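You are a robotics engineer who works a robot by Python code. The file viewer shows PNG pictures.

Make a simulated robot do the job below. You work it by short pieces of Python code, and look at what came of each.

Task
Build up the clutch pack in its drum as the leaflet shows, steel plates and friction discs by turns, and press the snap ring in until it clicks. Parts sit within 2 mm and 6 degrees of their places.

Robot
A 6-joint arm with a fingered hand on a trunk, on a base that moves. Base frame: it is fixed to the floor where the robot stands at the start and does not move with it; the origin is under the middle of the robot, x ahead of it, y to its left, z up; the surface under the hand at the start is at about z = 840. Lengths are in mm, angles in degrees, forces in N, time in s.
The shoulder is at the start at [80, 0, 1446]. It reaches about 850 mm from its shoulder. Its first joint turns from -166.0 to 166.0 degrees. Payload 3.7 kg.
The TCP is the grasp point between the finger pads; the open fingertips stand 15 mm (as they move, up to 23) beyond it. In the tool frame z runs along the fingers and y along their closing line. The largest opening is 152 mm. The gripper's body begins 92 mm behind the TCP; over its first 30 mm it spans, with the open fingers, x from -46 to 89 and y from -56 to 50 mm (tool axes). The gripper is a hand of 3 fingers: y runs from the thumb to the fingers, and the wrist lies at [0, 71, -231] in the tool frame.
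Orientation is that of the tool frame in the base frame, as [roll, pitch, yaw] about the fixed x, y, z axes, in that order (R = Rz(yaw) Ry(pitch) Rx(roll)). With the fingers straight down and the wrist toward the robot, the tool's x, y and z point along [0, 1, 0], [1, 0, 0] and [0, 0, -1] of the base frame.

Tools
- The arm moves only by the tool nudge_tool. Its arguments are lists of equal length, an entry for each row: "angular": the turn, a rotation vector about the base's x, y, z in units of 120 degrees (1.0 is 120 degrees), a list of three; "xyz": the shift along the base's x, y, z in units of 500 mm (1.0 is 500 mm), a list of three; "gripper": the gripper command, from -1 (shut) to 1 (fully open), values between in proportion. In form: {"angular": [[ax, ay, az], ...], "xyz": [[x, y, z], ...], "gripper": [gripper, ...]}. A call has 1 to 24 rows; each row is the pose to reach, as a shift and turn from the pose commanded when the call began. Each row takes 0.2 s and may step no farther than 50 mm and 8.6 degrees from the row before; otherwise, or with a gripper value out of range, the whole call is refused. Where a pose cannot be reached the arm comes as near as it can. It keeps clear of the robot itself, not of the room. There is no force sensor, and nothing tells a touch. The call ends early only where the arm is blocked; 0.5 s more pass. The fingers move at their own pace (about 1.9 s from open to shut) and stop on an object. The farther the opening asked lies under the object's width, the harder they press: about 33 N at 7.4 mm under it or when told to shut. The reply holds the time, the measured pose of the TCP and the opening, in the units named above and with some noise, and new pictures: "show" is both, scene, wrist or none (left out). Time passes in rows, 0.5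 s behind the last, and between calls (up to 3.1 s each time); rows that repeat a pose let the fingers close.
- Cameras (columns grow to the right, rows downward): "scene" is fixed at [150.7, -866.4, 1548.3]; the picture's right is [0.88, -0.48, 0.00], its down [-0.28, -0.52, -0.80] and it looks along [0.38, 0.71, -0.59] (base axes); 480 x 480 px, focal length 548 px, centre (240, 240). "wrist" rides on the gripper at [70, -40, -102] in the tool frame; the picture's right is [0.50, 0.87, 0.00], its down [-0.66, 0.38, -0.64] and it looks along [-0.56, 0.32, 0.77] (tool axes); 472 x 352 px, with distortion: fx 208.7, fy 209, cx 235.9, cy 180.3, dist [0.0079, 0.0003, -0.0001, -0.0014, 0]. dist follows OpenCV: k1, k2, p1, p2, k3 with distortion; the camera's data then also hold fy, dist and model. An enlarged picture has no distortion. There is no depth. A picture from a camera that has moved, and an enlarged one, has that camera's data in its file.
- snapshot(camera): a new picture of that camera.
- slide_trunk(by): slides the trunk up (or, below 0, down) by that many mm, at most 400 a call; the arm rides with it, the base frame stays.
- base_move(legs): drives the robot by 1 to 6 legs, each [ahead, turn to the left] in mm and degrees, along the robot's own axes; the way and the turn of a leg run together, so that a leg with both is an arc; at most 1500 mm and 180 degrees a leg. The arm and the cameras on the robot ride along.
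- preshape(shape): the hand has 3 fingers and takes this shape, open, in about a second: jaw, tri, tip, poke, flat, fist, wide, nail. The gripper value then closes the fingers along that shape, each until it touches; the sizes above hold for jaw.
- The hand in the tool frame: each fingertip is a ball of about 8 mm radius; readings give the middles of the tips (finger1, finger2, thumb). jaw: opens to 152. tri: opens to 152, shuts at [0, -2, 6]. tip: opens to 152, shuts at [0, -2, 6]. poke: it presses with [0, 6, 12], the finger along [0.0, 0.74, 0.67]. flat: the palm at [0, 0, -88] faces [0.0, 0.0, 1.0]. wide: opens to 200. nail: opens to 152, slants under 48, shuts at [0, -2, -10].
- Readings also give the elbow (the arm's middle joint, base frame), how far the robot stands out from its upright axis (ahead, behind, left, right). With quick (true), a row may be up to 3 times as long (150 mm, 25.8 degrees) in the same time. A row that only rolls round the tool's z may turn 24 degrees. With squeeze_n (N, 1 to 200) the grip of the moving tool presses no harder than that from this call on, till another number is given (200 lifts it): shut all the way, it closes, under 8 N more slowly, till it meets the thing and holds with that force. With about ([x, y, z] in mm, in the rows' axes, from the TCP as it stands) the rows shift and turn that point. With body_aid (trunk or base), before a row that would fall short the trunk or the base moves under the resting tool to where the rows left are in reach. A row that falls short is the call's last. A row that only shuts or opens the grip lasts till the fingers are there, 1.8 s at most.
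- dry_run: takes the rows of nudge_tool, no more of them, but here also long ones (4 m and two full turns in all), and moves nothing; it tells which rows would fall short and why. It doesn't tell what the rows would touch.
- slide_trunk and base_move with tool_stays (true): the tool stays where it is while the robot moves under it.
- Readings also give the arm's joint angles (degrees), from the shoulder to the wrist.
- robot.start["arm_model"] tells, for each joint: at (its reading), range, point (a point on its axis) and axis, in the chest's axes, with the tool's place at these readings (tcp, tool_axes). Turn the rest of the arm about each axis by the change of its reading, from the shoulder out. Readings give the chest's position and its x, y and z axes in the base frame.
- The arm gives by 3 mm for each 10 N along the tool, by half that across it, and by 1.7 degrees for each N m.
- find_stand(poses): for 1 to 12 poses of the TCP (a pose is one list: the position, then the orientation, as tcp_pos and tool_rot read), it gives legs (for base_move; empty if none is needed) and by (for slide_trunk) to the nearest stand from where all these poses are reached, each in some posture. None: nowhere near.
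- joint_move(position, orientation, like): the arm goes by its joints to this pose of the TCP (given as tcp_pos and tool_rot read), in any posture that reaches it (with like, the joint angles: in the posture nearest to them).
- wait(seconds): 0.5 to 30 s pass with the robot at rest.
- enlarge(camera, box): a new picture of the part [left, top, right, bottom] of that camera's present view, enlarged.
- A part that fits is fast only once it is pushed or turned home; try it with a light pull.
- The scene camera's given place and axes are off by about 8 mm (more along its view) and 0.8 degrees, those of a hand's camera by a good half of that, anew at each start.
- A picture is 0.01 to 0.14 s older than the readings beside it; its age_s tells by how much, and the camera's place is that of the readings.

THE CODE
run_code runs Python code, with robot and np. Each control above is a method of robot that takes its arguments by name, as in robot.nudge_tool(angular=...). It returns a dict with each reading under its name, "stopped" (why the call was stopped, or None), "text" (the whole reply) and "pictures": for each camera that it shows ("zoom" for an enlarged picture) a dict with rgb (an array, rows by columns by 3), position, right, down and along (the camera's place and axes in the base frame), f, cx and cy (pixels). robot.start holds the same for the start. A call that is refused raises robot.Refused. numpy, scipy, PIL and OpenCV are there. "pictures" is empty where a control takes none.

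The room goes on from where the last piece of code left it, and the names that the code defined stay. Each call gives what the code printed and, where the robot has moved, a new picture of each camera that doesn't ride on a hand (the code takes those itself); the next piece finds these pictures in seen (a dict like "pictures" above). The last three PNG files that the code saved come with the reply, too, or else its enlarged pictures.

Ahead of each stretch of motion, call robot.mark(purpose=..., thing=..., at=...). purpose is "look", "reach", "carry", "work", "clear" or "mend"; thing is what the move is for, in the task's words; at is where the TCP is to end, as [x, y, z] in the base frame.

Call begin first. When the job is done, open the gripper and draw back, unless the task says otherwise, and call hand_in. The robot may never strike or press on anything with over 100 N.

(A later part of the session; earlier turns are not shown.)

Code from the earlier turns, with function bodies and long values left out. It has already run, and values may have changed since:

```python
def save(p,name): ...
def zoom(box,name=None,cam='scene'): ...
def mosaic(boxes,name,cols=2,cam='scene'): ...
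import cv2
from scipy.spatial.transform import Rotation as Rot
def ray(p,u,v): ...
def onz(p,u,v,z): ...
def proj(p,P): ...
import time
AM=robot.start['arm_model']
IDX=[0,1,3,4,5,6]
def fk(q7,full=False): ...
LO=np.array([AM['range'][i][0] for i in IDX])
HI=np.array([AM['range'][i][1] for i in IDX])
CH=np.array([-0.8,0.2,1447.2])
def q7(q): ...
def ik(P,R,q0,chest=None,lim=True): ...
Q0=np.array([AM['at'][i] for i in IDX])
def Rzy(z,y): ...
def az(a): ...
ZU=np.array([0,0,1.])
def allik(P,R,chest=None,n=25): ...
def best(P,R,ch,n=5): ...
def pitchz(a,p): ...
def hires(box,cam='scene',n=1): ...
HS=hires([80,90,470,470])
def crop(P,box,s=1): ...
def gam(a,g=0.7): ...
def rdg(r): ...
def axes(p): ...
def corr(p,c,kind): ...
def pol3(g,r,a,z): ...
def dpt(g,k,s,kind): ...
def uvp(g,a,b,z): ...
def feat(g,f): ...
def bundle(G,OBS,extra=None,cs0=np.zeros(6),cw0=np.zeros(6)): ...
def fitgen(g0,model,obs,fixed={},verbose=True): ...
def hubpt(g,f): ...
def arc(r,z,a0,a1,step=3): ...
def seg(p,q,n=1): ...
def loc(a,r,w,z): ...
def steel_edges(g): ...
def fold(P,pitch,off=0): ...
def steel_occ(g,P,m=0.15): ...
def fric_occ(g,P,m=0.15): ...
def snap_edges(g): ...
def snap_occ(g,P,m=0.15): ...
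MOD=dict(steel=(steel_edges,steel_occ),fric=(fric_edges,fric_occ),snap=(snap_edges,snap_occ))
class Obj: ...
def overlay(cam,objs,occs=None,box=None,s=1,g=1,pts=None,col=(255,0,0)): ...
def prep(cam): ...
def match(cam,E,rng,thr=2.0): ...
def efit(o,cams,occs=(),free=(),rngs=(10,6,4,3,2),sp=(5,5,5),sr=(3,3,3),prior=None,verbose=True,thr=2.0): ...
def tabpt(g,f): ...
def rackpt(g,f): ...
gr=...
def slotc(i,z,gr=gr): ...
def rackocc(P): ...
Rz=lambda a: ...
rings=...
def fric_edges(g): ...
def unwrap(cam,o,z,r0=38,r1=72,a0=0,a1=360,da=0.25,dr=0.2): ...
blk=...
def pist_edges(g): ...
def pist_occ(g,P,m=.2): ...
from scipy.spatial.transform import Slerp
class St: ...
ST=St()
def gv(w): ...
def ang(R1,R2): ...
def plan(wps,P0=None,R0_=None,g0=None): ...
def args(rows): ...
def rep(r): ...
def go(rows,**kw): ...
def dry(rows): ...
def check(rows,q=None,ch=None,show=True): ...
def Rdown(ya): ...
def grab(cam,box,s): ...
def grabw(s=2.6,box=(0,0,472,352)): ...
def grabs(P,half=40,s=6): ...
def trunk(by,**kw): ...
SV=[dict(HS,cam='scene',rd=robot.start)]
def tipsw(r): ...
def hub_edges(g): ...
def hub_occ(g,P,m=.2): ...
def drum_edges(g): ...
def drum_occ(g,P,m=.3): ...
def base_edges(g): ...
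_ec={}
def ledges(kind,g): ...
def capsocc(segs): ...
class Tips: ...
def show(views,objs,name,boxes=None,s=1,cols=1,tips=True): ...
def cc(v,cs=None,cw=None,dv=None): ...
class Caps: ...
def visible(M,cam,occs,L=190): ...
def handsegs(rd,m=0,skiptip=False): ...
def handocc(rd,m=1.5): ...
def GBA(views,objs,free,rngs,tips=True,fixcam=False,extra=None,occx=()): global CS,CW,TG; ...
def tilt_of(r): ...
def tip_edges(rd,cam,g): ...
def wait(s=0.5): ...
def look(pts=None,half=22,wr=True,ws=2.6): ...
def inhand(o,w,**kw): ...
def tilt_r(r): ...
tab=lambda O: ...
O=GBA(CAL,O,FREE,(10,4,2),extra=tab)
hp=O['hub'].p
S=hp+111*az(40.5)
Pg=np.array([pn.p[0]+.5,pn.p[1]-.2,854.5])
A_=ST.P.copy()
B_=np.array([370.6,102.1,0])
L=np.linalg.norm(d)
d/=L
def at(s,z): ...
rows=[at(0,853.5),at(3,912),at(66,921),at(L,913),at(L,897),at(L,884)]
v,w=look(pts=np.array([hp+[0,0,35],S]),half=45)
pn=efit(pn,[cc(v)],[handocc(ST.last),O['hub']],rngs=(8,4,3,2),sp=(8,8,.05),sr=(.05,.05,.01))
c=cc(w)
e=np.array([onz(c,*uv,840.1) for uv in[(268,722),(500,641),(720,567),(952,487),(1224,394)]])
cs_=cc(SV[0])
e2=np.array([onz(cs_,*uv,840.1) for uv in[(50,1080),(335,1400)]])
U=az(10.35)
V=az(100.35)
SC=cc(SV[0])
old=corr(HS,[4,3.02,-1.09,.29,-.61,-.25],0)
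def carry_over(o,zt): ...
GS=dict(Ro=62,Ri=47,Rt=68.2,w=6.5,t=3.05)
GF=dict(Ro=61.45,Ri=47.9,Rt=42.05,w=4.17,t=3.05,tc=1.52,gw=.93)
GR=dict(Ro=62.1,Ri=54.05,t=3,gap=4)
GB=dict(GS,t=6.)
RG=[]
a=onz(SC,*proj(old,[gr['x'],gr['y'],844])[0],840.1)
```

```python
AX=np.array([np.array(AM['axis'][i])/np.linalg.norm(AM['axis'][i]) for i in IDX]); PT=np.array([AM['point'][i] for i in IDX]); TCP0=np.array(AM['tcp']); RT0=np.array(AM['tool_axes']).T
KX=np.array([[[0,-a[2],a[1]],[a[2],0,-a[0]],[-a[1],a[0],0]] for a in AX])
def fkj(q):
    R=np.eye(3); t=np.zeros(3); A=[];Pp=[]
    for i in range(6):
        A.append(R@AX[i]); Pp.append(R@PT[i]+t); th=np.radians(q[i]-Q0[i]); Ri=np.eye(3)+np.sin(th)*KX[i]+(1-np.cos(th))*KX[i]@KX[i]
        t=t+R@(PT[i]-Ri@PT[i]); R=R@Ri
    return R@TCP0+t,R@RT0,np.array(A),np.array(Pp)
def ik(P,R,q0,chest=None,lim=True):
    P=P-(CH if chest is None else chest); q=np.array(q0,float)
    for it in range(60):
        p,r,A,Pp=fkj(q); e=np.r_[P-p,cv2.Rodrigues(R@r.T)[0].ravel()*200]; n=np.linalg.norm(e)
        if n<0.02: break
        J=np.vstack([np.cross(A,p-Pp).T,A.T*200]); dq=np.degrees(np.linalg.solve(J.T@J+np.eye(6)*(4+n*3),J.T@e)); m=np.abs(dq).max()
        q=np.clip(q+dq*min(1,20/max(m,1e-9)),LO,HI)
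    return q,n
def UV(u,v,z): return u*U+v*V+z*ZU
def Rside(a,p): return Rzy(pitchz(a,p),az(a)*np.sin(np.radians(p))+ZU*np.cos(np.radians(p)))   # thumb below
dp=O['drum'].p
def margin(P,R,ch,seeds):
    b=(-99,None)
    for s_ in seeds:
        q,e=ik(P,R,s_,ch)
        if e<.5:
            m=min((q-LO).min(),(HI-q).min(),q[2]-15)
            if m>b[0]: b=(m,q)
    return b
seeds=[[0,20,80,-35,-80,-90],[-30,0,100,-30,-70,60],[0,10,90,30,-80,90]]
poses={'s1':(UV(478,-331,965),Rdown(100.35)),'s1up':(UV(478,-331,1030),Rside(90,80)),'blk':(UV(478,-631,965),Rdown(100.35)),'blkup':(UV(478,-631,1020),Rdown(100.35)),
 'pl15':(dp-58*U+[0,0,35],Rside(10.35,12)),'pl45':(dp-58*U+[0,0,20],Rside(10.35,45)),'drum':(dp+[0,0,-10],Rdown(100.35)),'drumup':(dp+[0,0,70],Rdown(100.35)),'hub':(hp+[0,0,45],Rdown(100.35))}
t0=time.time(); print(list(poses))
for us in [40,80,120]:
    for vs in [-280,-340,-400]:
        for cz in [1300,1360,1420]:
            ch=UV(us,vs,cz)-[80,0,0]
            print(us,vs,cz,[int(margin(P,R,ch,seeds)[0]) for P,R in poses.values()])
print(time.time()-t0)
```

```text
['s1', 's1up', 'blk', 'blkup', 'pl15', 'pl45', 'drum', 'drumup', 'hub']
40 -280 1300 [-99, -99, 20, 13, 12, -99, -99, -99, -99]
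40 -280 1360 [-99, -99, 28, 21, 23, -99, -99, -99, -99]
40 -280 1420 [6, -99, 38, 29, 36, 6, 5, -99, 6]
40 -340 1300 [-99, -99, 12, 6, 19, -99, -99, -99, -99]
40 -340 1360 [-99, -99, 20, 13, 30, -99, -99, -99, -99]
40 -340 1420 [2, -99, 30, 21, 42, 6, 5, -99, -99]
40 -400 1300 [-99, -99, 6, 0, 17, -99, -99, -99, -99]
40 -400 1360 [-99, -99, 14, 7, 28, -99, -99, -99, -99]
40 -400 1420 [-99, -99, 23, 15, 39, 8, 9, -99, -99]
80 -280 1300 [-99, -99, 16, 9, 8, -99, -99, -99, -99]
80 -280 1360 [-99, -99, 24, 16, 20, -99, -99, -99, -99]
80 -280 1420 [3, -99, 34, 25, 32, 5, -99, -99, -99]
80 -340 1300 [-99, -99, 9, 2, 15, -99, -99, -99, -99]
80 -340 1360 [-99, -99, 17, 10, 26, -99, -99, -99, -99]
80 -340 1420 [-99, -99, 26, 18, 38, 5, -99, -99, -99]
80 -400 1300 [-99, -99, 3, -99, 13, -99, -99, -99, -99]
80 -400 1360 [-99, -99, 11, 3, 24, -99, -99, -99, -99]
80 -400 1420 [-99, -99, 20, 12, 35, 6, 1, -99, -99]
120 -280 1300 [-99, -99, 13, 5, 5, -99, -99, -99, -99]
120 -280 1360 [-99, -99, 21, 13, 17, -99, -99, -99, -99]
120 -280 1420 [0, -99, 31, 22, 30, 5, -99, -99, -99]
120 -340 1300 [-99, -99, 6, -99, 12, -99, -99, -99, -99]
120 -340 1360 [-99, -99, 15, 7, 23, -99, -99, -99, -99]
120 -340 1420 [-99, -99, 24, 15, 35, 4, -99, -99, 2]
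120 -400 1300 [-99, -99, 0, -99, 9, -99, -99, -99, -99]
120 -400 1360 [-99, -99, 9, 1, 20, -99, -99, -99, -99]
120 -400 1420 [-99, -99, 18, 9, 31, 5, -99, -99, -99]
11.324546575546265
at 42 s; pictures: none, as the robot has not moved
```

```python
seeds=[[0,20,80,-35,-80,-90],[-30,0,100,-30,-70,60],[30,0,100,30,-60,-60]]
poses['edge']=(UV(262,165,848),Rside(10.35,25)); poses['edge40']=(UV(268,140,848),Rside(40,25))
t0=time.time(); print(list(poses))
for us in [-20,30,80,130]:
    for vs in [-60,-130,-200,-260]:
        for cz in [1400,1440,1478]:
            ch=UV(us,vs,cz)-[80,0,0]
            print(us,vs,cz,[int(margin(P,R,ch,seeds)[0]) for P,R in poses.values()])
print(time.time()-t0)
```

```text
['s1', 's1up', 'blk', 'blkup', 'pl15', 'pl45', 'drum', 'drumup', 'hub', 'edge', 'edge40']
-20 -60 1400 [32, 18, -99, -99, 36, 3, 21, 9, 3, 37, 41]
-20 -60 1440 [26, 24, -99, -99, 45, 12, 28, 15, 9, 45, 47]
-20 -60 1478 [2, 20, -99, -99, 55, 20, 20, 21, 17, 54, 50]
-20 -130 1400 [23, 9, -99, -99, 34, 3, 16, 4, 1, 36, 48]
-20 -130 1440 [30, 15, -99, -99, 43, 11, 23, 10, 9, 45, 56]
-20 -130 1478 [28, 21, -99, -99, 52, 20, 19, 16, 18, 42, 58]
-20 -200 1400 [16, 2, -99, -99, 34, 3, 13, 0, 4, 38, 48]
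-20 -200 1440 [23, 8, -99, -99, 43, 12, 21, 6, 15, 37, 57]
-20 -200 1478 [29, 14, -99, -99, 53, 20, -1, 12, -99, 12, 49]
-20 -260 1400 [12, -99, -99, 15, 37, 4, 12, -99, -99, 28, 49]
-20 -260 1440 [18, 3, -99, -99, 46, 12, 13, 5, -99, -99, 50]
-20 -260 1478 [24, 9, -99, -99, 56, 20, -99, 12, -99, -99, 34]
30 -60 1400 [25, 10, -99, -99, 30, 2, 15, 4, -99, 33, 38]
30 -60 1440 [31, 16, -99, -99, 39, 10, 22, 9, 4, 41, 42]
30 -60 1478 [38, 22, -99, -99, 49, 19, 29, 15, 11, 49, 45]
30 -130 1400 [17, 2, -99, -99, 28, 1, 10, -99, -99, 32, 45]
30 -130 1440 [24, 8, -99, -99, 37, 10, 16, 4, 1, 40, 51]
30 -130 1478 [30, 14, -99, -99, 46, 19, 23, 9, 9, 46, 54]
30 -200 1400 [11, -99, -99, 22, 28, 1, 5, -99, -99, 34, 45]
30 -200 1440 [17, 1, -99, 7, 37, 10, 12, -99, 3, 40, 54]
30 -200 1478 [23, 7, -99, -99, 47, 19, 19, 5, 13, 20, 54]
30 -260 1400 [6, -99, 35, 30, 31, 2, 3, -99, -99, 33, 46]
30 -260 1440 [12, -99, 24, 36, 40, 10, 10, -99, 12, -1, 54]
30 -260 1478 [18, 2, -99, 29, 50, 19, 18, 3, -99, -99, 39]
80 -60 1400 [21, 4, -99, -99, 25, 1, 12, 0, -99, 28, 36]
80 -60 1440 [27, 10, -99, -99, 35, 10, 18, 6, -99, 36, 38]
80 -60 1478 [34, 16, -99, -99, 43, 19, 24, 11, 6, 44, 42]
80 -130 1400 [14, -99, -99, 8, 23, 2, 5, -99, -99, 28, 43]
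80 -130 1440 [20, 3, -99, -99, 32, 11, 12, 0, -99, 36, 49]
80 -130 1478 [26, 9, -99, -99, 38, 19, 18, 5, 3, 45, 52]
80 -200 1400 [7, -99, 36, 34, 23, 1, 0, -99, -99, 31, 42]
80 -200 1440 [13, -99, 26, 39, 33, 11, 6, -99, -99, 40, 50]
80 -200 1478 [19, 3, 2, 31, 39, 19, 13, 0, 4, 22, 56]
80 -260 1400 [2, -99, 33, 25, 26, 1, -99, -99, -99, 34, 42]
80 -260 1440 [8, -99, 40, 31, 36, 10, 3, -99, 0, 8, 51]
80 -260 1478 [13, -99, 37, 37, 44, 18, 10, -99, 11, -99, 42]
130 -60 1400 [18, 0, -99, -99, 22, 2, 9, -99, -99, 22, 36]
130 -60 1440 [25, 7, -99, -99, 32, 11, 16, 3, -99, 30, 38]
130 -60 1478 [31, 13, -99, -99, 37, 20, 22, 9, 2, 38, 41]
130 -130 1400 [12, -99, 25, 31, 20, 4, 2, -99, -99, 24, 39]
130 -130 1440 [18, 0, 7, 29, 28, 13, 8, -99, -99, 32, 46]
130 -130 1478 [24, 6, -99, 18, 30, 22, 15, 2, -99, 41, 52]
130 -200 1400 [5, -99, 35, 29, 20, 3, -99, -99, -99, 28, 38]
130 -200 1440 [11, -99, 39, 33, 30, 13, 2, -99, -99, 37, 46]
130 -200 1478 [17, 0, 36, 37, 32, 21, 8, -99, -99, 20, 54]
130 -260 1400 [-99, -99, 29, 21, 23, 1, -99, -99, -99, 33, 39]
130 -260 1440 [5, -99, 36, 27, 33, 11, -99, -99, -99, 2, 47]
130 -260 1478 [11, -99, 43, 33, 39, 19, 4, -99, 1, -99, 42]
11.499903678894043
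at 42 s; pictures: none, as the robot has not moved
```

```python
from scipy.interpolate import CubicSpline, PchipInterpolator
def smooth(keys,mm=40,deg=8,g=None,ease=True,P0=None,R0_=None,nmin=1):
    """flowing path through keys [(P,R)]; rows evenly spread, eased at both ends"""
    Ps=np.array([ST.P if P0 is None else P0]+[k[0] for k in keys],float); Rs=Rot.from_matrix([ST.R if R0_ is None else R0_]+[k[1] for k in keys])
    d=np.array([max(np.linalg.norm(Ps[i+1]-Ps[i])/mm,np.degrees((Rs[i+1]*Rs[i].inv()).magnitude())/deg,1e-3) for i in range(len(keys))]); t=np.r_[0,np.cumsum(d)]
    fP=PchipInterpolator(t,Ps); fR=Slerp(t,Rs); tt=np.linspace(0,t[-1],400); PP=fP(tt); RR=fR(np.clip(tt,0,t[-1]))
    ds=np.maximum(np.linalg.norm(np.diff(PP,axis=0),axis=1)/mm,np.degrees((RR[1:]*RR[:-1].inv()).magnitude())/deg); s=np.r_[0,np.cumsum(ds)]
    n=max(nmin,int(np.ceil(s[-1]+(1 if ease else 0)))); st=np.ones(n)
    if ease and n>2: st[0]=st[-1]=.5
    tk=np.clip(np.interp(np.cumsum(st)/st.sum()*s[-1],s,tt),0,t[-1]); tk[-1]=t[-1]
    return [(fP(x),fR(x).as_matrix(),ST.g if g is None else g) for x in tk]
chH=np.array([74.2,0.2,1450]); qn=ik(ST.P,ST.R,np.array(ST.last['joint angles'])[IDX],chH)[0]; print(qn)
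pc=np.array([pn.p[0],pn.p[1],0])
rows1=smooth([(pc+[0,0,880],Rdown(-139.5))],g=gv(145))+plan([(pc+[0,0,856],None,gv(140),10)],P0=pc+[0,0,880]); o1=check(rows1,qn,chH)
for yaw_end in[-109.6,-79.6,-49.6]:
    rows2=smooth([(UV(445,150,855.5),Rdown(-139.5+(yaw_end+139.5)*.4)),(UV(384,172,855.5),Rdown(-139.5+(yaw_end+139.5)*.75)),(UV(303,170,855.5),Rdown(yaw_end))],mm=22,P0=pc+[0,0,855.5],g=gv(124)); o2=check(rows2,o1[-1,:6],chH)
    cl=min(np.linalg.norm((P+R@t)[:2]-hp[:2])-45.6-12 for P,R,g in rows2 for t in np.array([[61,35,6],[-61,35,6],[0,-71,6]])); print('finger clearance to hub',cl,'piston',min(np.linalg.norm(P[:2]-hp[:2])-108 for P,R,g in rows2))
    for a in[10.35,25,40.35]:
        z=pitchz(a,15); Pp=UV(303,170,843)-az(a)*43
        rows3=smooth([(UV(290,165,885),Rdown(yaw_end+10)),(Pp-75*az(a)+[0,0,40],Rside(a,35)),(Pp-45*z,Rside(a,15))],P0=rows2[-1][0],R0_=rows2[-1][1]); print(a,end=' '); o3=check(rows3,o2[-1,:6],chH)
```

```text
[-18.99 -21.4  117.96  15.84 -59.58 155.02]
rows 7 max err 0.0 min [-25. -18.  96.  11. -60. 157.] max [-21.  -3. 116.  15. -55. 163.] end [-25.  -3.  96.  12. -55. 161.] max step 6.1
rows 12 max err 0.0 min [-60. -20.  96.   9. -55. 161.] max [-27.  -3. 111.  12. -52. 167.] end [-60. -20. 111.   9. -52. 167.] max step 3.5
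finger clearance to hub 21.042620098425864 piston 5.484550291043078
10.35 rows 20 max err 0.0 min [-136.  -22.   74.  -28.  -97.  120.] max [-59.  -4. 119.  16. -55. 162.] end [-136.   -4.   74.  -28.  -91.  130.] max step 11.6
25 rows 22 max err 0.0 min [-147.  -24.   83.  -29.  -94.  115.] max [-59. -14. 120.  16. -55. 162.] end [-147.  -14.   83.  -29.  -89.  128.] max step 10.9
40.35 rows 23 max err 0.0 min [-163.  -32.   89.  -29.  -89.  113.] max [-59. -21. 122.  16. -55. 162.] end [-163.  -24.   89.  -29.  -86.  130.] max step 11.0
rows 12 max err 0.0 min [-50. -17.  95.  13. -67. 124.] max [-27.  -2. 109.  32. -55. 160.] end [-50. -17. 109.  32. -67. 124.] max step 6.0
finger clearance to hub 39.709055725434645 piston 5.487003184882013
10.35 rows 17 max err 0.0 min [-136.  -20.   74.  -28.  -97.  118.] max [-50.  -4. 119.  34. -72. 130.] end [-136.   -4.   74.  -28.  -91.  130.] max step 11.6
25 rows 18 max err 0.0 min [-147.  -24.   83.  -29.  -94.  114.] max [-50. -14. 121.  34. -72. 128.] end [-147.  -14.   83.  -29.  -89.  128.] max step 11.3
40.35 rows 20 max err 0.0 min [-163.  -32.   89.  -29.  -89.  105.] max [-50. -17. 123.  34. -72. 130.] end [-163.  -24.   89.  -29.  -86.  130.] max step 10.8
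rows 14 max err 0.0 min [-46. -11.  95.  14. -88.  96.] max [-27.  -2. 104.  40. -55. 158.] end [-46. -11. 104.  40. -88.  96.] max step 6.4
finger clearance to hub 37.78365803428431 piston 5.084484694149523
10.35 rows 14 max err 0.0 min [-136.  -18.   74.  -28.  -98.   94.] max [-47.  -4. 118.  40. -89. 130.] end [-136.   -4.   74.  -28.  -91.  130.] max step 11.7
25 rows 16 max err 0.0 min [-147.  -24.   83.  -29.  -99.   91.] max [-47. -11. 121.  40. -86. 128.] end [-147.  -14.   83.  -29.  -89.  128.] max step 10.7
40.35 rows 17 max err 0.0 min [-163.  -33.   89.  -29.  -99.   83.] max [-47. -11. 123.  40. -81. 130.] end [-163.  -24.   89.  -29.  -86.  130.] max step 11.8
at 42 s; pictures: none, as the robot has not moved
```

```python
robot.mark(purpose='mend',thing='piston',at=[float(pc[0]),float(pc[1]),856])
r=trunk(110,tool_stays=True)
rows1=smooth([(pc+[0,0,878],Rdown(-139.5))],g=gv(146),mm=25)+plan([(pc+[0,0,861],None,gv(146),9),(pc+[0,0,855.5],None,gv(135),3)],P0=pc+[0,0,878]); check(rows1); r=go(rows1,squeeze_n=6)
E_=UV(305,170,855.5); robot.mark(purpose='carry',thing='piston',at=E_.tolist())
rows2=[(ST.P,ST.R,gv(122))]+smooth([(UV(462,140,855.5),Rdown(-110)),(UV(390,170,855.5),Rdown(-75)),(E_,Rdown(-49.6))],mm=18,g=gv(122)); check(rows2); r=go(rows2)
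v,w=look(pts=np.array([E_]),half=60)
pn.p[:2]=E_[:2]+3*U[:2]; pn=efit(pn,[cc(v),cc(w)],[handocc(ST.last)],rngs=(20,12,6,3,2),sp=(8,8,1),sr=(.1,.1,.01)); print(pn.p@U,pn.p@V)
show([v],[pn,O['hub']],'a.png',s=1.3); show([w],[pn,O['hub']],'b.png')
```

```text
t 44.0 stopped None tcp [369.4 102.4 884.5] err [-1.2  0.3  0.5] rot err [-0.07  0.08  0.2 ] w 110.4 tips [[55.1, 32.7, 5.7], [-56.2, 31.9, 5.6], [-0.1, -63.4, 6.2]] q [-19.3, -21.6, 0.0, 118.2, 15.7, -59.7, 155.1] chest [74.8, 0.7, 1449.2]
rows 10 max err 0.0 min [-25. -20.  96.  11. -60. 156.] max [-20.  -3. 117.  15. -55. 163.] end [-25.  -3.  96.  12. -55. 161.] max step 3.8
t 46.5 stopped None tcp [461.6 165.9 855.8] err [ 0.29 -0.86  0.3 ] rot err [ 0.  -0.   0.2] w 137.3 tips [[64.1, 37.1, 7.8], [-63.8, 36.7, 7.0], [0.0, -76.4, 6.9]] q [-25.6, -3.1, 0.0, 96.4, 11.8, -54.9, 161.4] chest [74.7, 0.7, 1449.1]
rows 16 max err 0.0 min [-46. -11.  94.  12. -89.  96.] max [-25.  -1. 104.  40. -55. 161.] end [-46. -11. 104.  40. -89.  96.] max step 6.8
t 51.0 stopped None tcp [267.7 222.1 855.9] err [-1.79  0.07  0.4 ] rot err [ 0.27 -0.16  0.2 ] w 121.0 tips [[61.6, 35.8, 6.4], [-57.2, 33.6, 6.8], [0.7, -69.1, 6.7]] q [-46.4, -11.3, 0.0, 104.5, 39.7, -88.5, 96.3] chest [74.7, 0.8, 1449.1]
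tcp by camera data [267.57 220.66 856.87]
pist n [246, 343] inl 369 p [271.11 225.74 849.41] dx [-1.33  3.17  0.41  0.32 -0.13 -0.  ] sd [0.03 0.03 0.03 0.04 0.05 0.01] {}
307.2566675383447 173.35568154811412
at 51 s; pictures: scene, a.png, b.png
```

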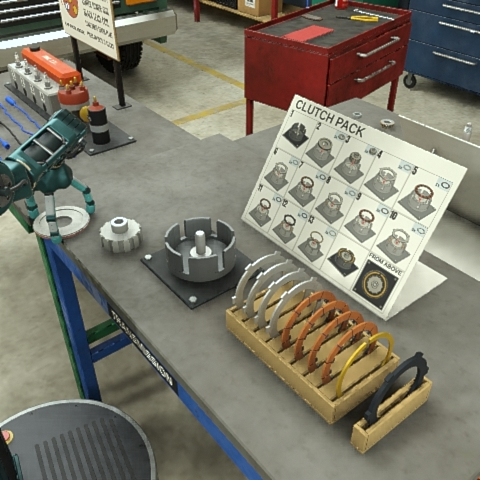

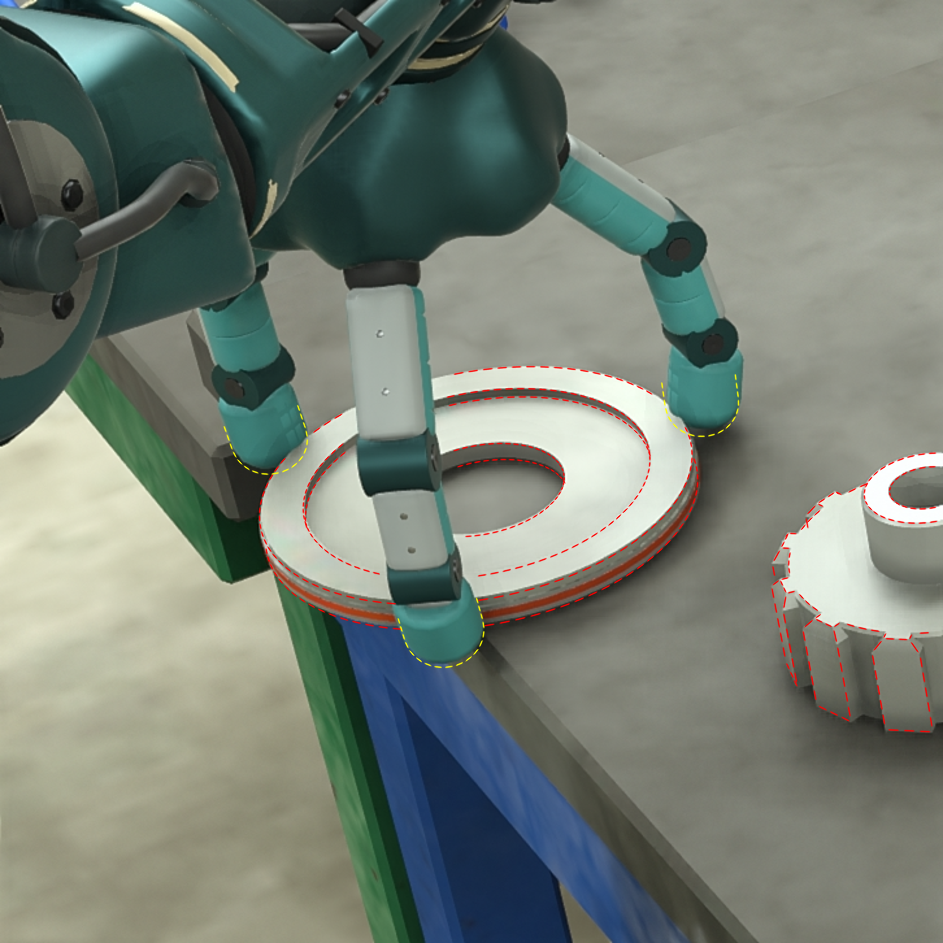

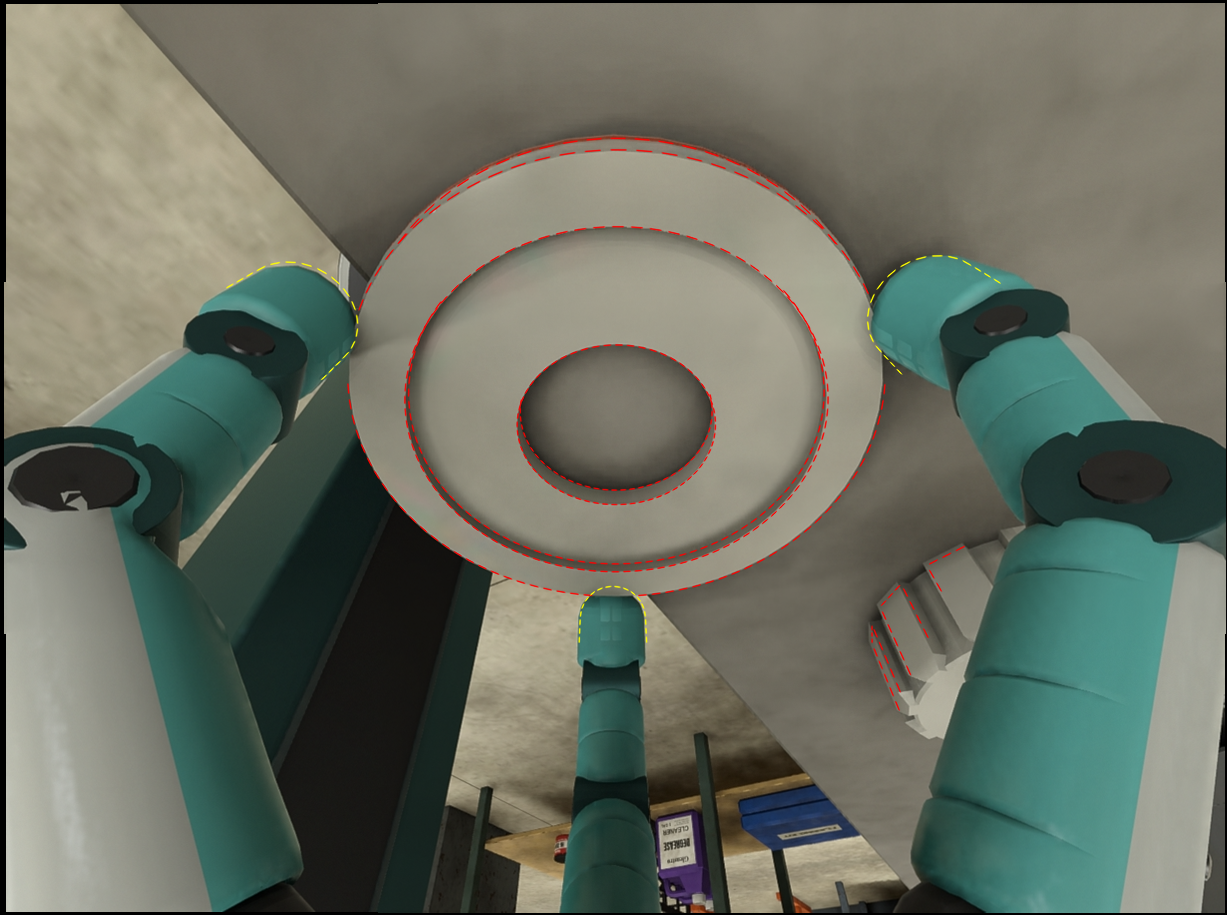

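```python
c=cc(w); e=np.array([onz(c,*uv,840.1) for uv in[(121,6),(343,256),(652,597),(900,885)]]); print('outline u',e@U)
AZP=0.
def Cp(t): r=(t+16.4)/1.5; return np.array([0,-.25*r,6.5])
Rp=Rside(AZP,15); Cw=np.array([pn.p[0],pn.p[1],843.1])-39.5*az(AZP); Pp=Cw-Rp@Cp(6.8); print(Pp,Pp@U)
Ppre=Pp-45*az(AZP)
r1=plan([(ST.P+[0,0,4],None,gv(140),2),(ST.P+[0,0,22],None,gv(140),18)])
r2=smooth([(ST.P+[-25,0,42],Rot.from_rotvec(-V*np.radians(18)).as_matrix()@Rdown(-38)),(Pp-72*az(AZP)+[0,0,32],Rside(AZP-8,42)),(Ppre,Rp)],P0=r1[-1][0],g=gv(56))
rows=r1+r2; o=check(rows); print(robot.dry_run(**args(rows))['text'])
# clearance of the tips (any opening on the way) to the piston and bench
def clear(rows,w0,rate=16):
    out=[];wd=w0
    for P,R,g in rows:
        wd+=np.clip((g+1)*76-wd,-rate,rate); r_=wd/2+8; T=np.array([[.866*r_,.5*r_,6.5],[-.866*r_,.5*r_,6.5],[0,-r_,6.5]])@R.T+P
        dpi=np.hypot(np.maximum(np.linalg.norm(T[:,:2]-pn.p[:2],axis=1)-62,0),np.maximum(abs(T[:,2]-844.5)-4.5,0))-10.5
        dt=np.hypot(np.maximum(279-T@U,0),np.maximum(T[:,2]-840,0))-10.5
        out.append((round(wd),round(dpi.min()),round(dt.min())))
    return out
print(clear(rows,121))
```

```text
outline u [279.7  279.56 280.97 276.77]
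[226.33 225.74 848.52] 263.20751204150406
rows 16 max err 0.0 min [-128.  -19.   63.  -27.  -98.   97.] max [-46.   4. 121.  40. -83. 134.] end [-128.    4.   63.  -27.  -90.  134.] max step 11.9
every row is in reach
fingertips at the last pose, as now bent (base frame): [[196.0, 288.0, 882.0], [196.0, 169.0, 879.0], [169.0, 226.0, 781.0]]
[(137, 2, 0), (140, 4, 2), (140, 15, 20), (124, 16, 26), (108, 21, 33), (92, 22, 37), (76, 21, 42), (60, 24, 50), (56, 35, 53), (56, 40, 59), (56, 44, 66), (56, 45, 68), (56, 42, 66), (56, 36, 59), (56, 24, 47), (56, 17, 39)]
at 51 s; pictures: scene
```

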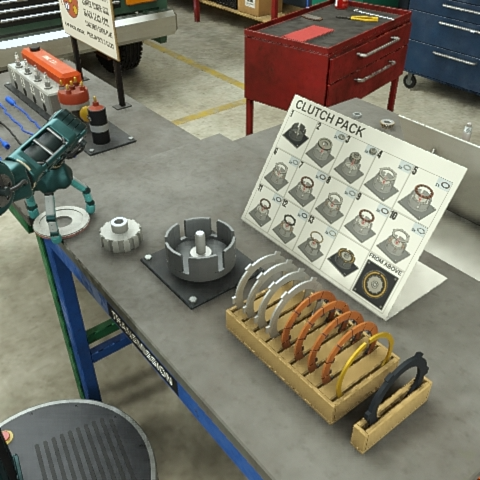

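```python
robot.mark(purpose='reach',thing='piston',at=Pp.tolist())
r=go(rows,squeeze_n=200)
v,w=look(pts=np.array([Pp,pn.p]),half=45)
pn2=efit(pn,[cc(v),cc(w)],[handocc(ST.last),lambda P:(P@U>279)&(P[...,2]<840)&(P[...,2]>800)],rngs=(12,6,3,2),sp=(8,8,3),sr=(.1,.1,.01)); print(pn2.p@U,pn2.p@V)
show([v],[pn2],'a.png',s=1.3); show([w],[pn2],'b.png')
```

```text
t 54.9 stopped None tcp [179.9 225.3 847.6] err [-1.43 -0.44 -0.92] rot err [-0.3 -0.   0.1] w 55.6 tips [[31.2, 18.2, 6.6], [-31.5, 18.7, 5.5], [-0.1, -35.4, 6.6]] q [-128.4, 4.5, 0.0, 62.3, -26.7, -90.4, 133.6] chest [74.8, 0.8, 1449.1]
tcp by camera data [179.3  224.96 847.7 ]
pist n [337, 89] inl 375 p [271.56 225.87 849.65] dx [ 0.45  0.14  0.24 -0.27  0.1  -0.  ] sd [0.04 0.09 0.05 0.03 0.04 0.01] {}
307.7195841824446 173.4088463623095
at 55 s; pictures: scene, a.png, b.png
```

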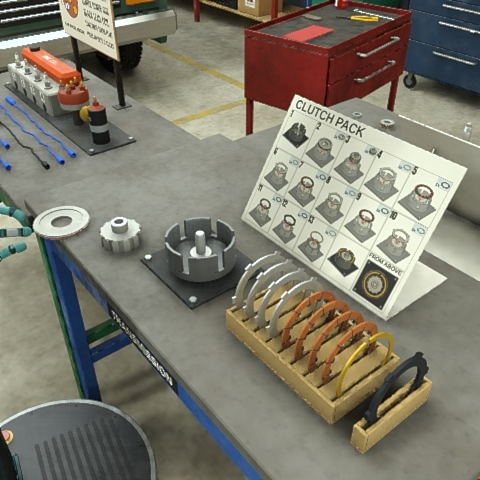

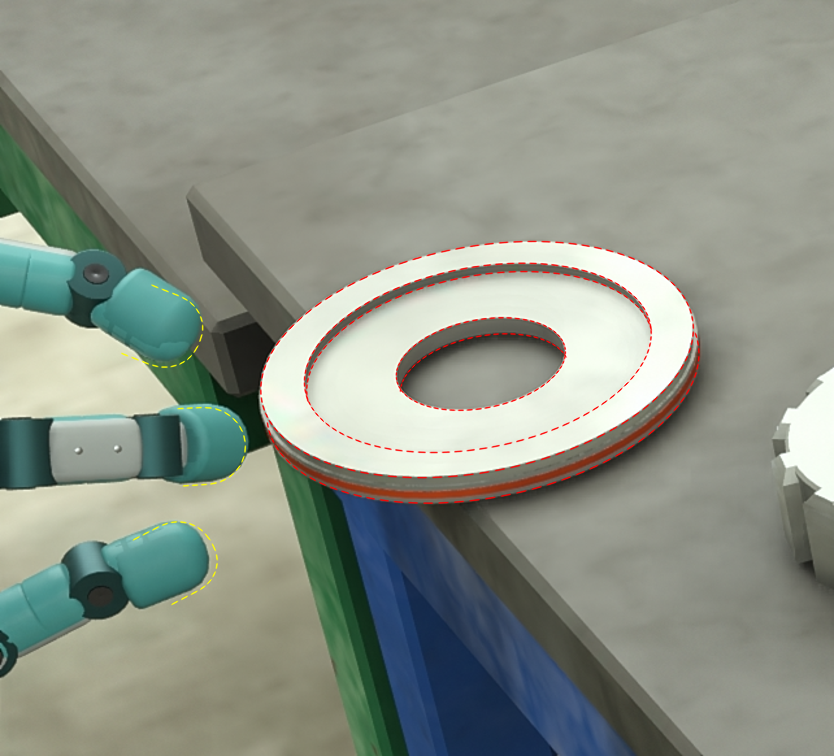

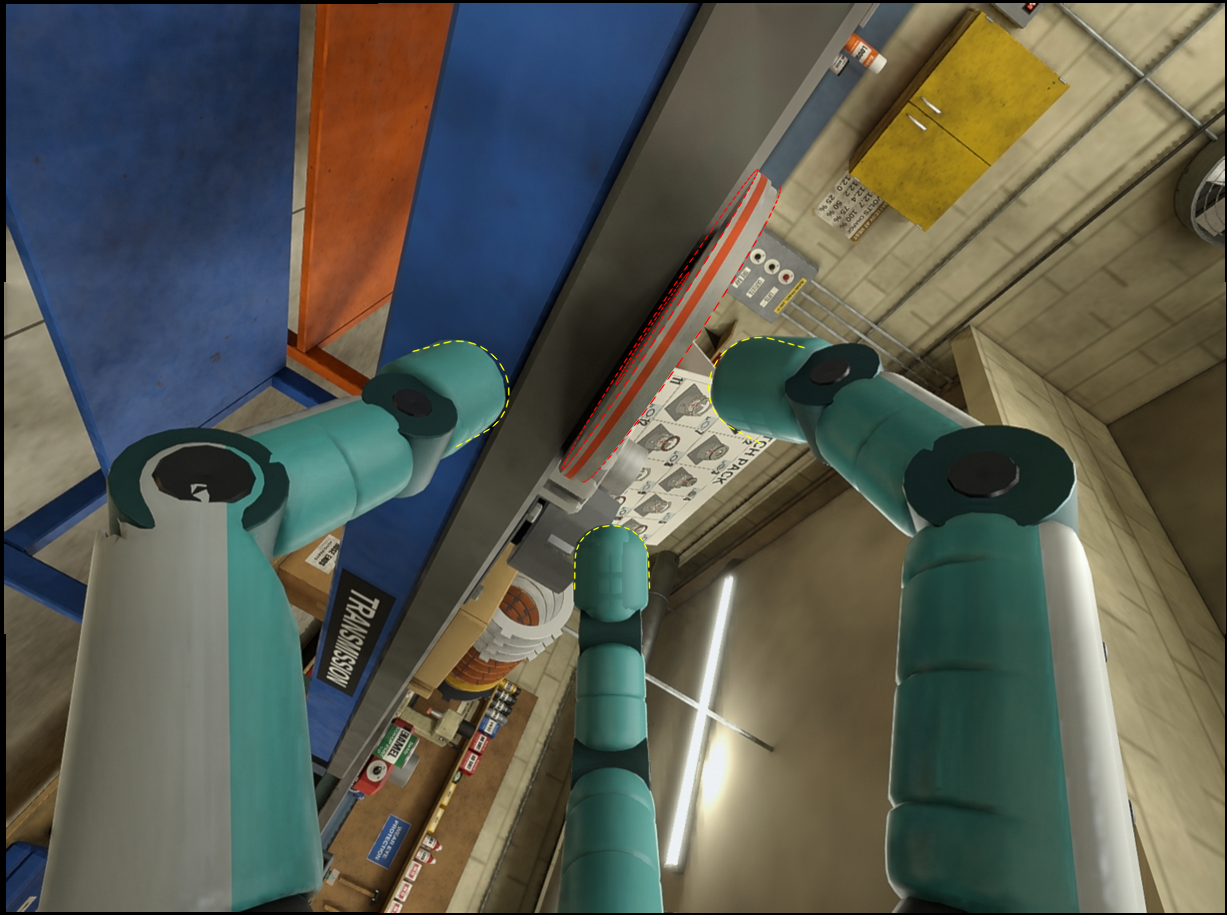

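```python
Pp2=Pp+[1.0,.3,.8]
r=go(plan([(Pp2-[10,0,0],None,gv(56),18),(Pp2,None,gv(50),5)])+[(Pp2,ST.R,-1.)]*2)
v,w=look(pts=np.array([Pp,pn.p]),half=45); print(tipsw(r)-pn2.p)
pn3=efit(pn2,[cc(v),cc(w)],[handocc(ST.last),lambda P:(P@U>279)&(P[...,2]<840)&(P[...,2]>800)],rngs=(12,6,3,2),sp=(8,8,3),sr=(3,3,.01))
show([v],[pn3],'a.png',s=1.3); show([w],[pn3],'b.png')
```

```text
t 58.3 stopped None tcp [227.2 226.  852. ] err [-0.13 -0.04  2.68] rot err [-0.2 -0.6  0.1] w 7.6 tips [[5.7, 3.1, 4.9], [-6.3, 3.0, 4.8], [-0.4, -15.9, 6.2]] q [-120.5, -0.3, 0.0, 68.4, -30.1, -88.5, 126.6] chest [74.9, -0.3, 1449.5]
tcp by camera data [225.17 226.44 852.12]
[[-38.85   5.84   4.11]
 [-38.95  -6.16   4.08]
 [-42.31  -0.33 -14.59]]
pist n [296, 51] inl 295 p [271.82 225.91 849.66] dx [ 0.26  0.03  0.01 -0.04  0.15 -0.  ] sd [0.04 0.1  0.06 0.04 0.06 0.01] {}
at 58 s; pictures: scene, a.png, b.png
```

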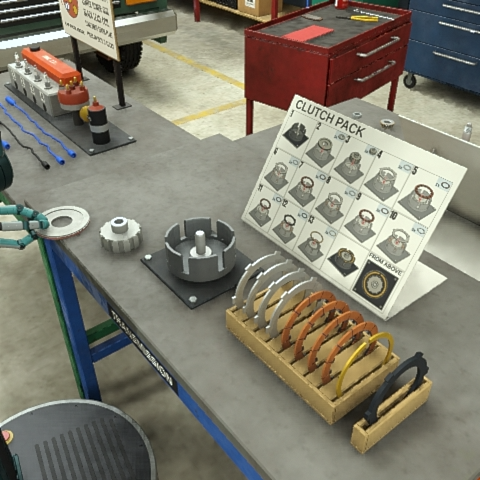

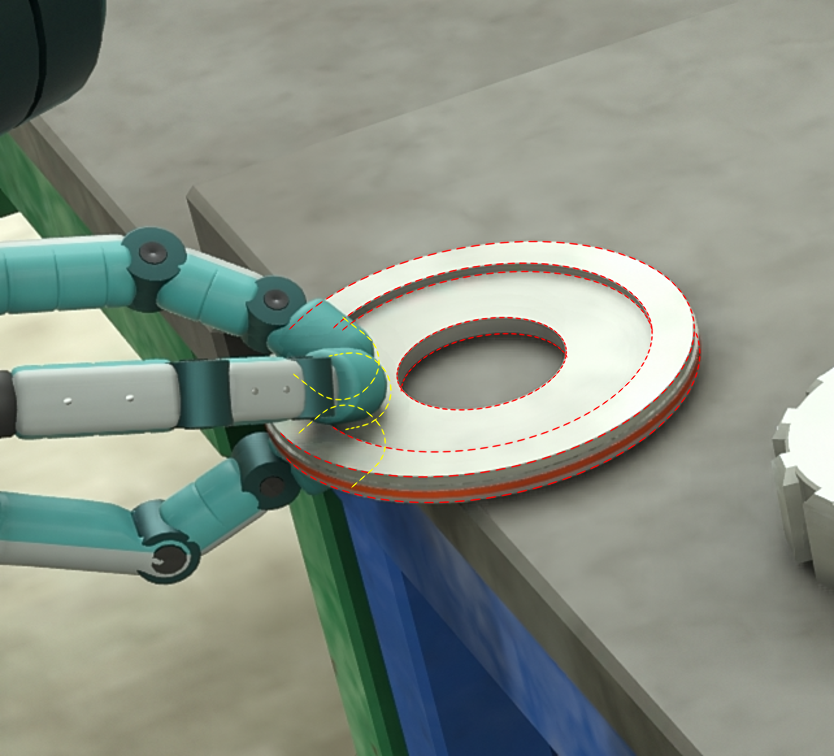

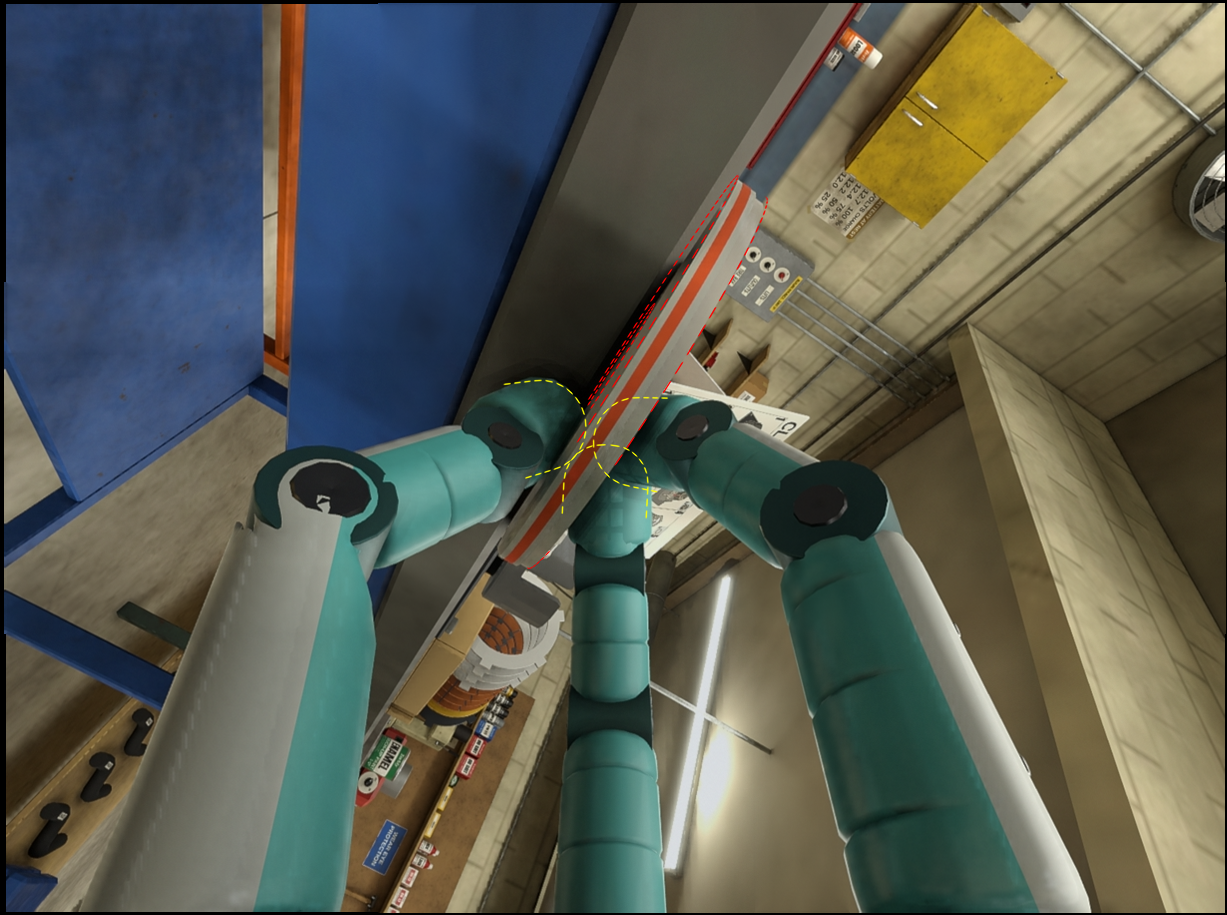

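```python
robot.mark(purpose='carry',thing='piston',at=[440,-70,940])
P0=ST.P.copy()
rows=smooth([(P0+[1,0,22],Rside(0,15)),(P0+[10,0,50],Rside(0,12)),(P0+[42,-5,90],Rside(0,8))],mm=14); check(rows); r=go(rows)
v,w=look(pts=np.array([ST.P,ST.P+[90,0,-40]]),half=30)
save(v,'a.png'); save(w,'b.png')
```

```text
rows 9 max err 0.0 min [-120.   -8.   71.  -38. -101.  114.] max [-115.   -1.   91.  -30.  -89.  126.] end [-115.   -8.   91.  -38. -101.  114.] max step 4.4
t 60.6 stopped None tcp [269.1 220.6 940.6] err [-0.23 -0.44  1.28] rot err [-0.2  0.1 -0. ] w 9.1 tips [[4.8, 2.8, 4.9], [-4.7, 3.0, 2.9], [-0.4, -13.4, 4.8]] q [-115.2, -7.7, 0.0, 91.5, -38.0, -101.8, 113.3] chest [75.2, 0.6, 1449.3]
tcp by camera data [268.02 220.09 940.27]
at 61 s; pictures: scene, a.png, b.png
```

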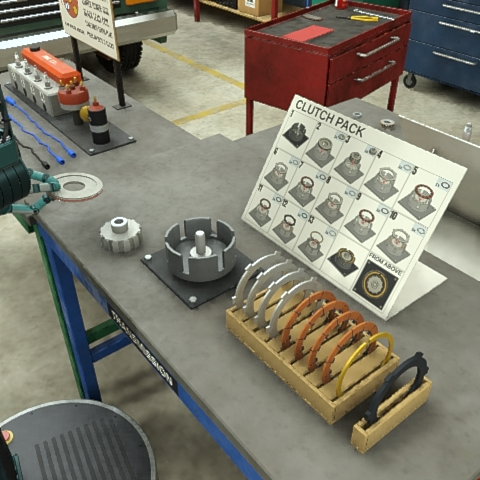

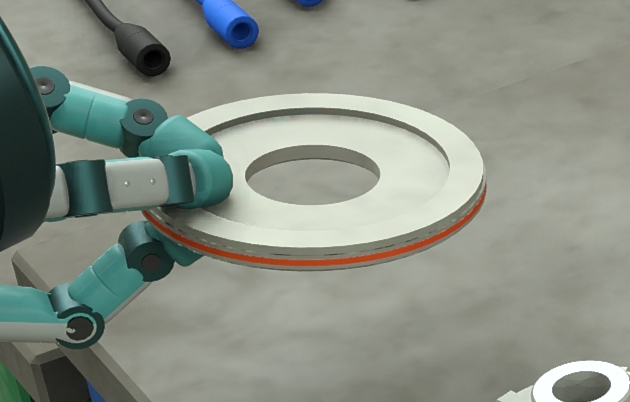

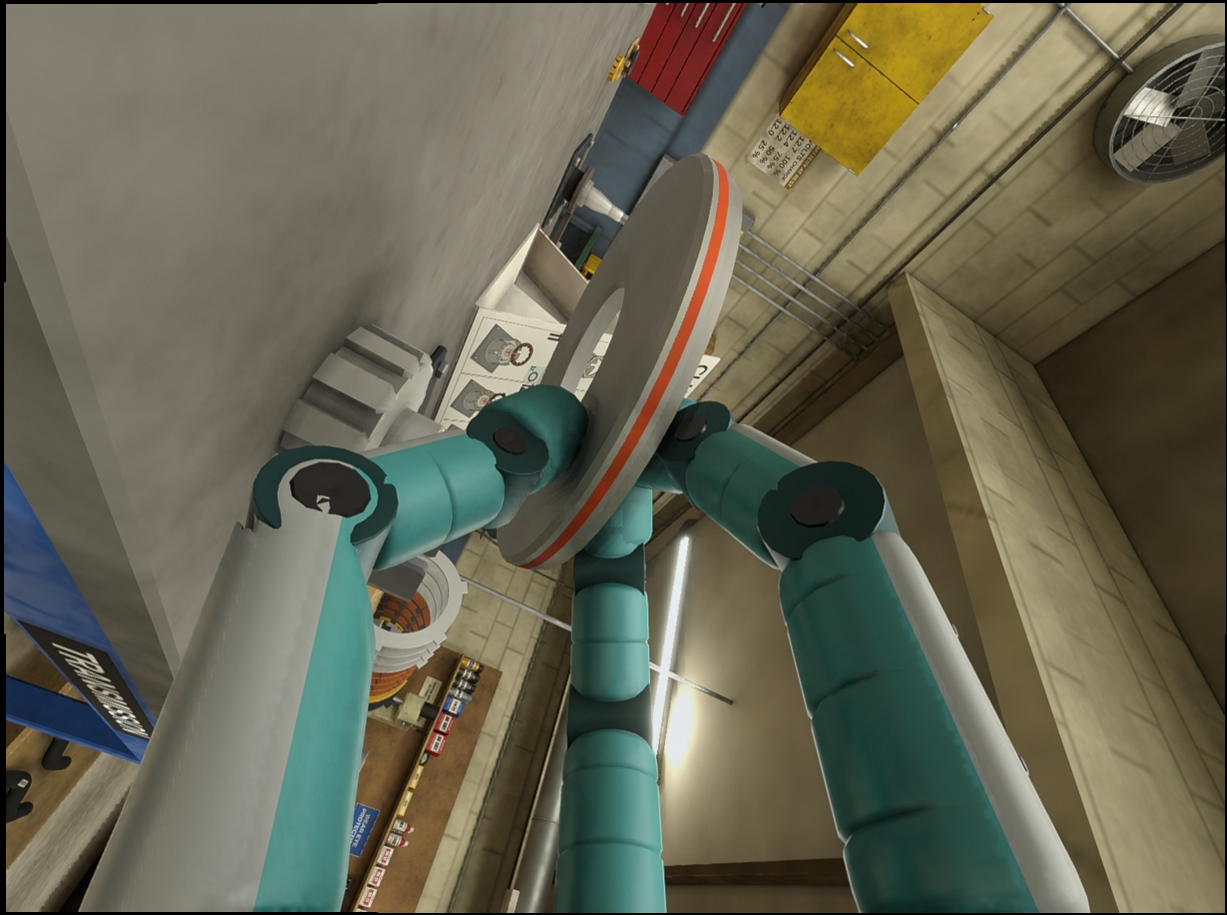

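```python
def held(kind,g,rd,d,sag,spin=0,y=-5.5,z=5):
    """a part in the pinch: its middle d mm beyond the pinch, hanging by sag degrees; object z up, object x away from the hand"""
    P,R=rdg(rd); Rt=Rot.from_euler('x',sag,degrees=True).as_matrix()@np.array([[0,1,0],[0,0,1],[1,0,0.]])
    o=Obj(kind,g,P+R@(np.array([0,y,z])+Rt[:,0]*d),R@Rt@Rz(spin))
    if kind=='pist': o.p=o.p+o.R[:,2]*6
    return o
def totool(o,rd): P,R=rdg(rd); return R.T@(o.p-P),R.T@o.R
def desc(o,rd):
    p,R=totool(o,rd); n=R[:,2]; print('in tool p',p,'sag %.1f roll %.1f'%(np.degrees(np.arctan2(n[2],n[1])),np.degrees(np.arctan2(n[0],n[1]))),'spin %.1f'%np.degrees(np.arctan2(R[0,0],np.cross([1,0,0],n)@R[:,0])),'tilt %.1f'%np.degrees(np.arccos(o.R[2,2])))
def multifit(cands,cams,occs,**kw):
    res=[efit(c,cams,occs,verbose=False,rngs=(14,8,4,2),**kw) for c in cands]; print([q.inl for q in res]); b=max(res,key=lambda q:q.inl)
    return efit(b,cams,occs,rngs=(4,3,2),**kw)
for x in(v,w): prep(x)
pi=multifit([held('pist',O['pist'].g,r,40,s_) for s_ in(6,10,14,18)],[cc(v),cc(w)],[handocc(r)],sp=(8,8,8),sr=(6,6,.01)); desc(pi,r)
show([v],[pi],'a.png',s=1.3,tips=False); show([w],[pi],'b.png',tips=False)
```

```text
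[np.int64(119), np.int64(73), np.int64(76), np.int64(76)]
pist n [153, 64] inl 129 p [314.49 221.96 931.38] dx [ 0.21  0.34  0.07  0.12 -0.05 -0.  ] sd [0.08 0.11 0.05 0.08 0.07 0.01] {}
in tool p [ 1.39 -2.73 46.24] sag 4.3 roll -1.1 spin -0.0 tilt 12.5
at 61 s; pictures: a.png, b.png
```

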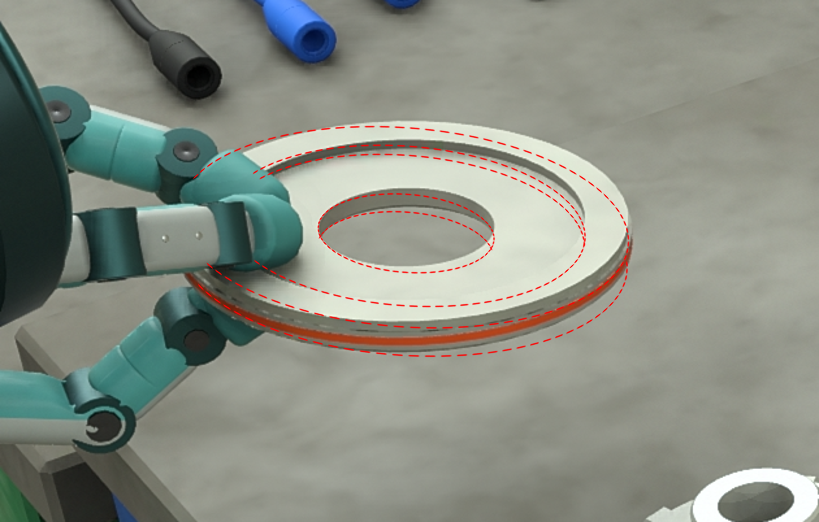

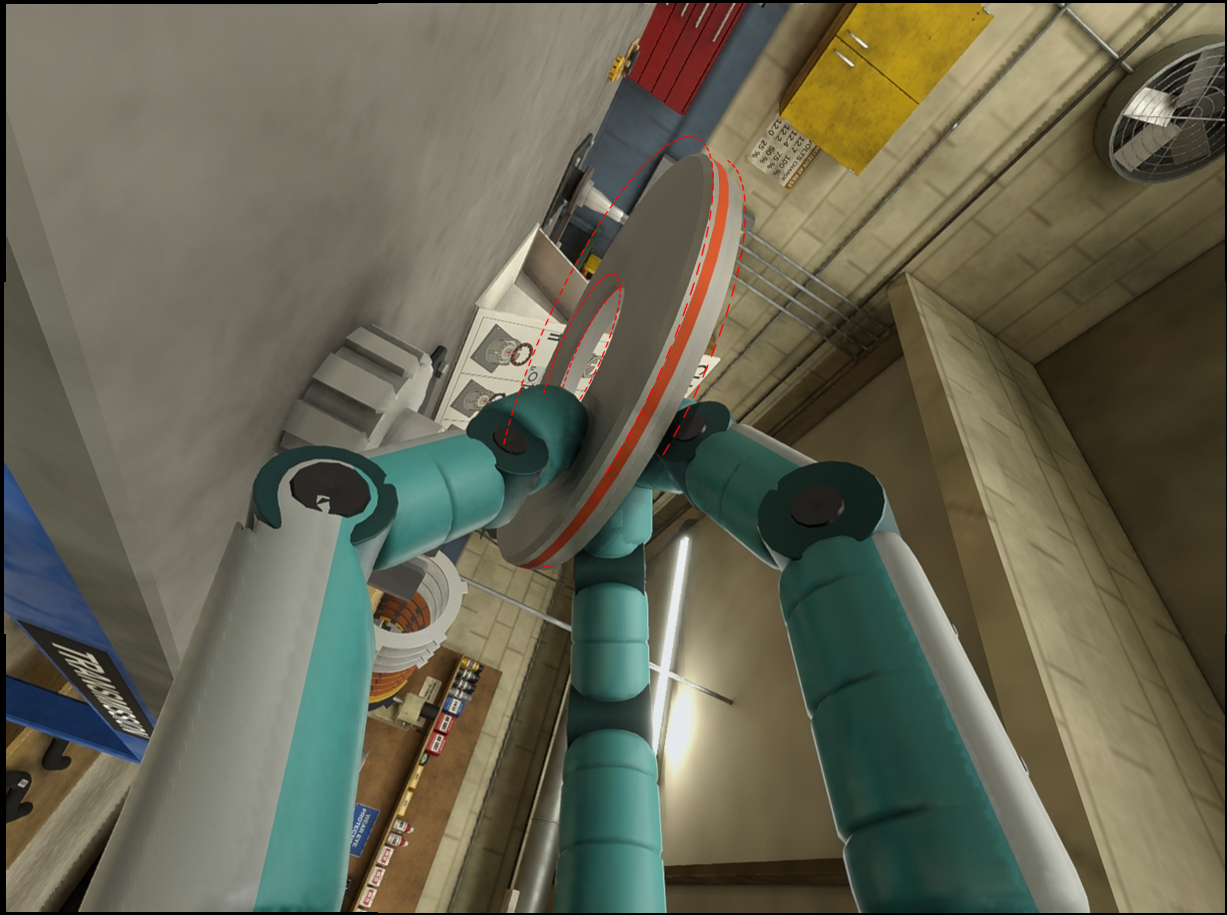

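```python
def pist_edges(g):
    return np.array(arc(g['Ro']-.5,0,0,360,4)+arc(g['Rr'],0,0,360,4)+arc(g['Rr'],-g['d'],0,360,4)+arc(g['Rh'],-g['d'],0,360,6)+arc(g['Rh'],-g['h'],0,360,6)+arc(g['Ro']+.45,-g['h']+1.3,0,360,4))
MOD['pist']=(pist_edges,pist_occ); _ec.clear()
pi=multifit([held('pist',O['pist'].g,r,41,s_) for s_ in(-6,-3,0,2)],[cc(v),cc(w)],[handocc(r)],sp=(8,8,8),sr=(6,6,.01)); desc(pi,r)
show([v],[pi],'a.png',s=1.3,tips=False); show([w],[pi],'b.png',tips=False)
```

```text
[np.int64(79), np.int64(299), np.int64(300), np.int64(299)]
pist n [297, 78] inl 300 p [314.16 219.21 934.91] dx [-0.01 -0.05  0.02 -0.01 -0.01 -0.  ] sd [0.04 0.09 0.05 0.04 0.05 0.01] {}
in tool p [-1.37  0.71 45.41] sag -0.4 roll 0.1 spin 0.0 tilt 7.7
at 61 s; pictures: a.png, b.png
```

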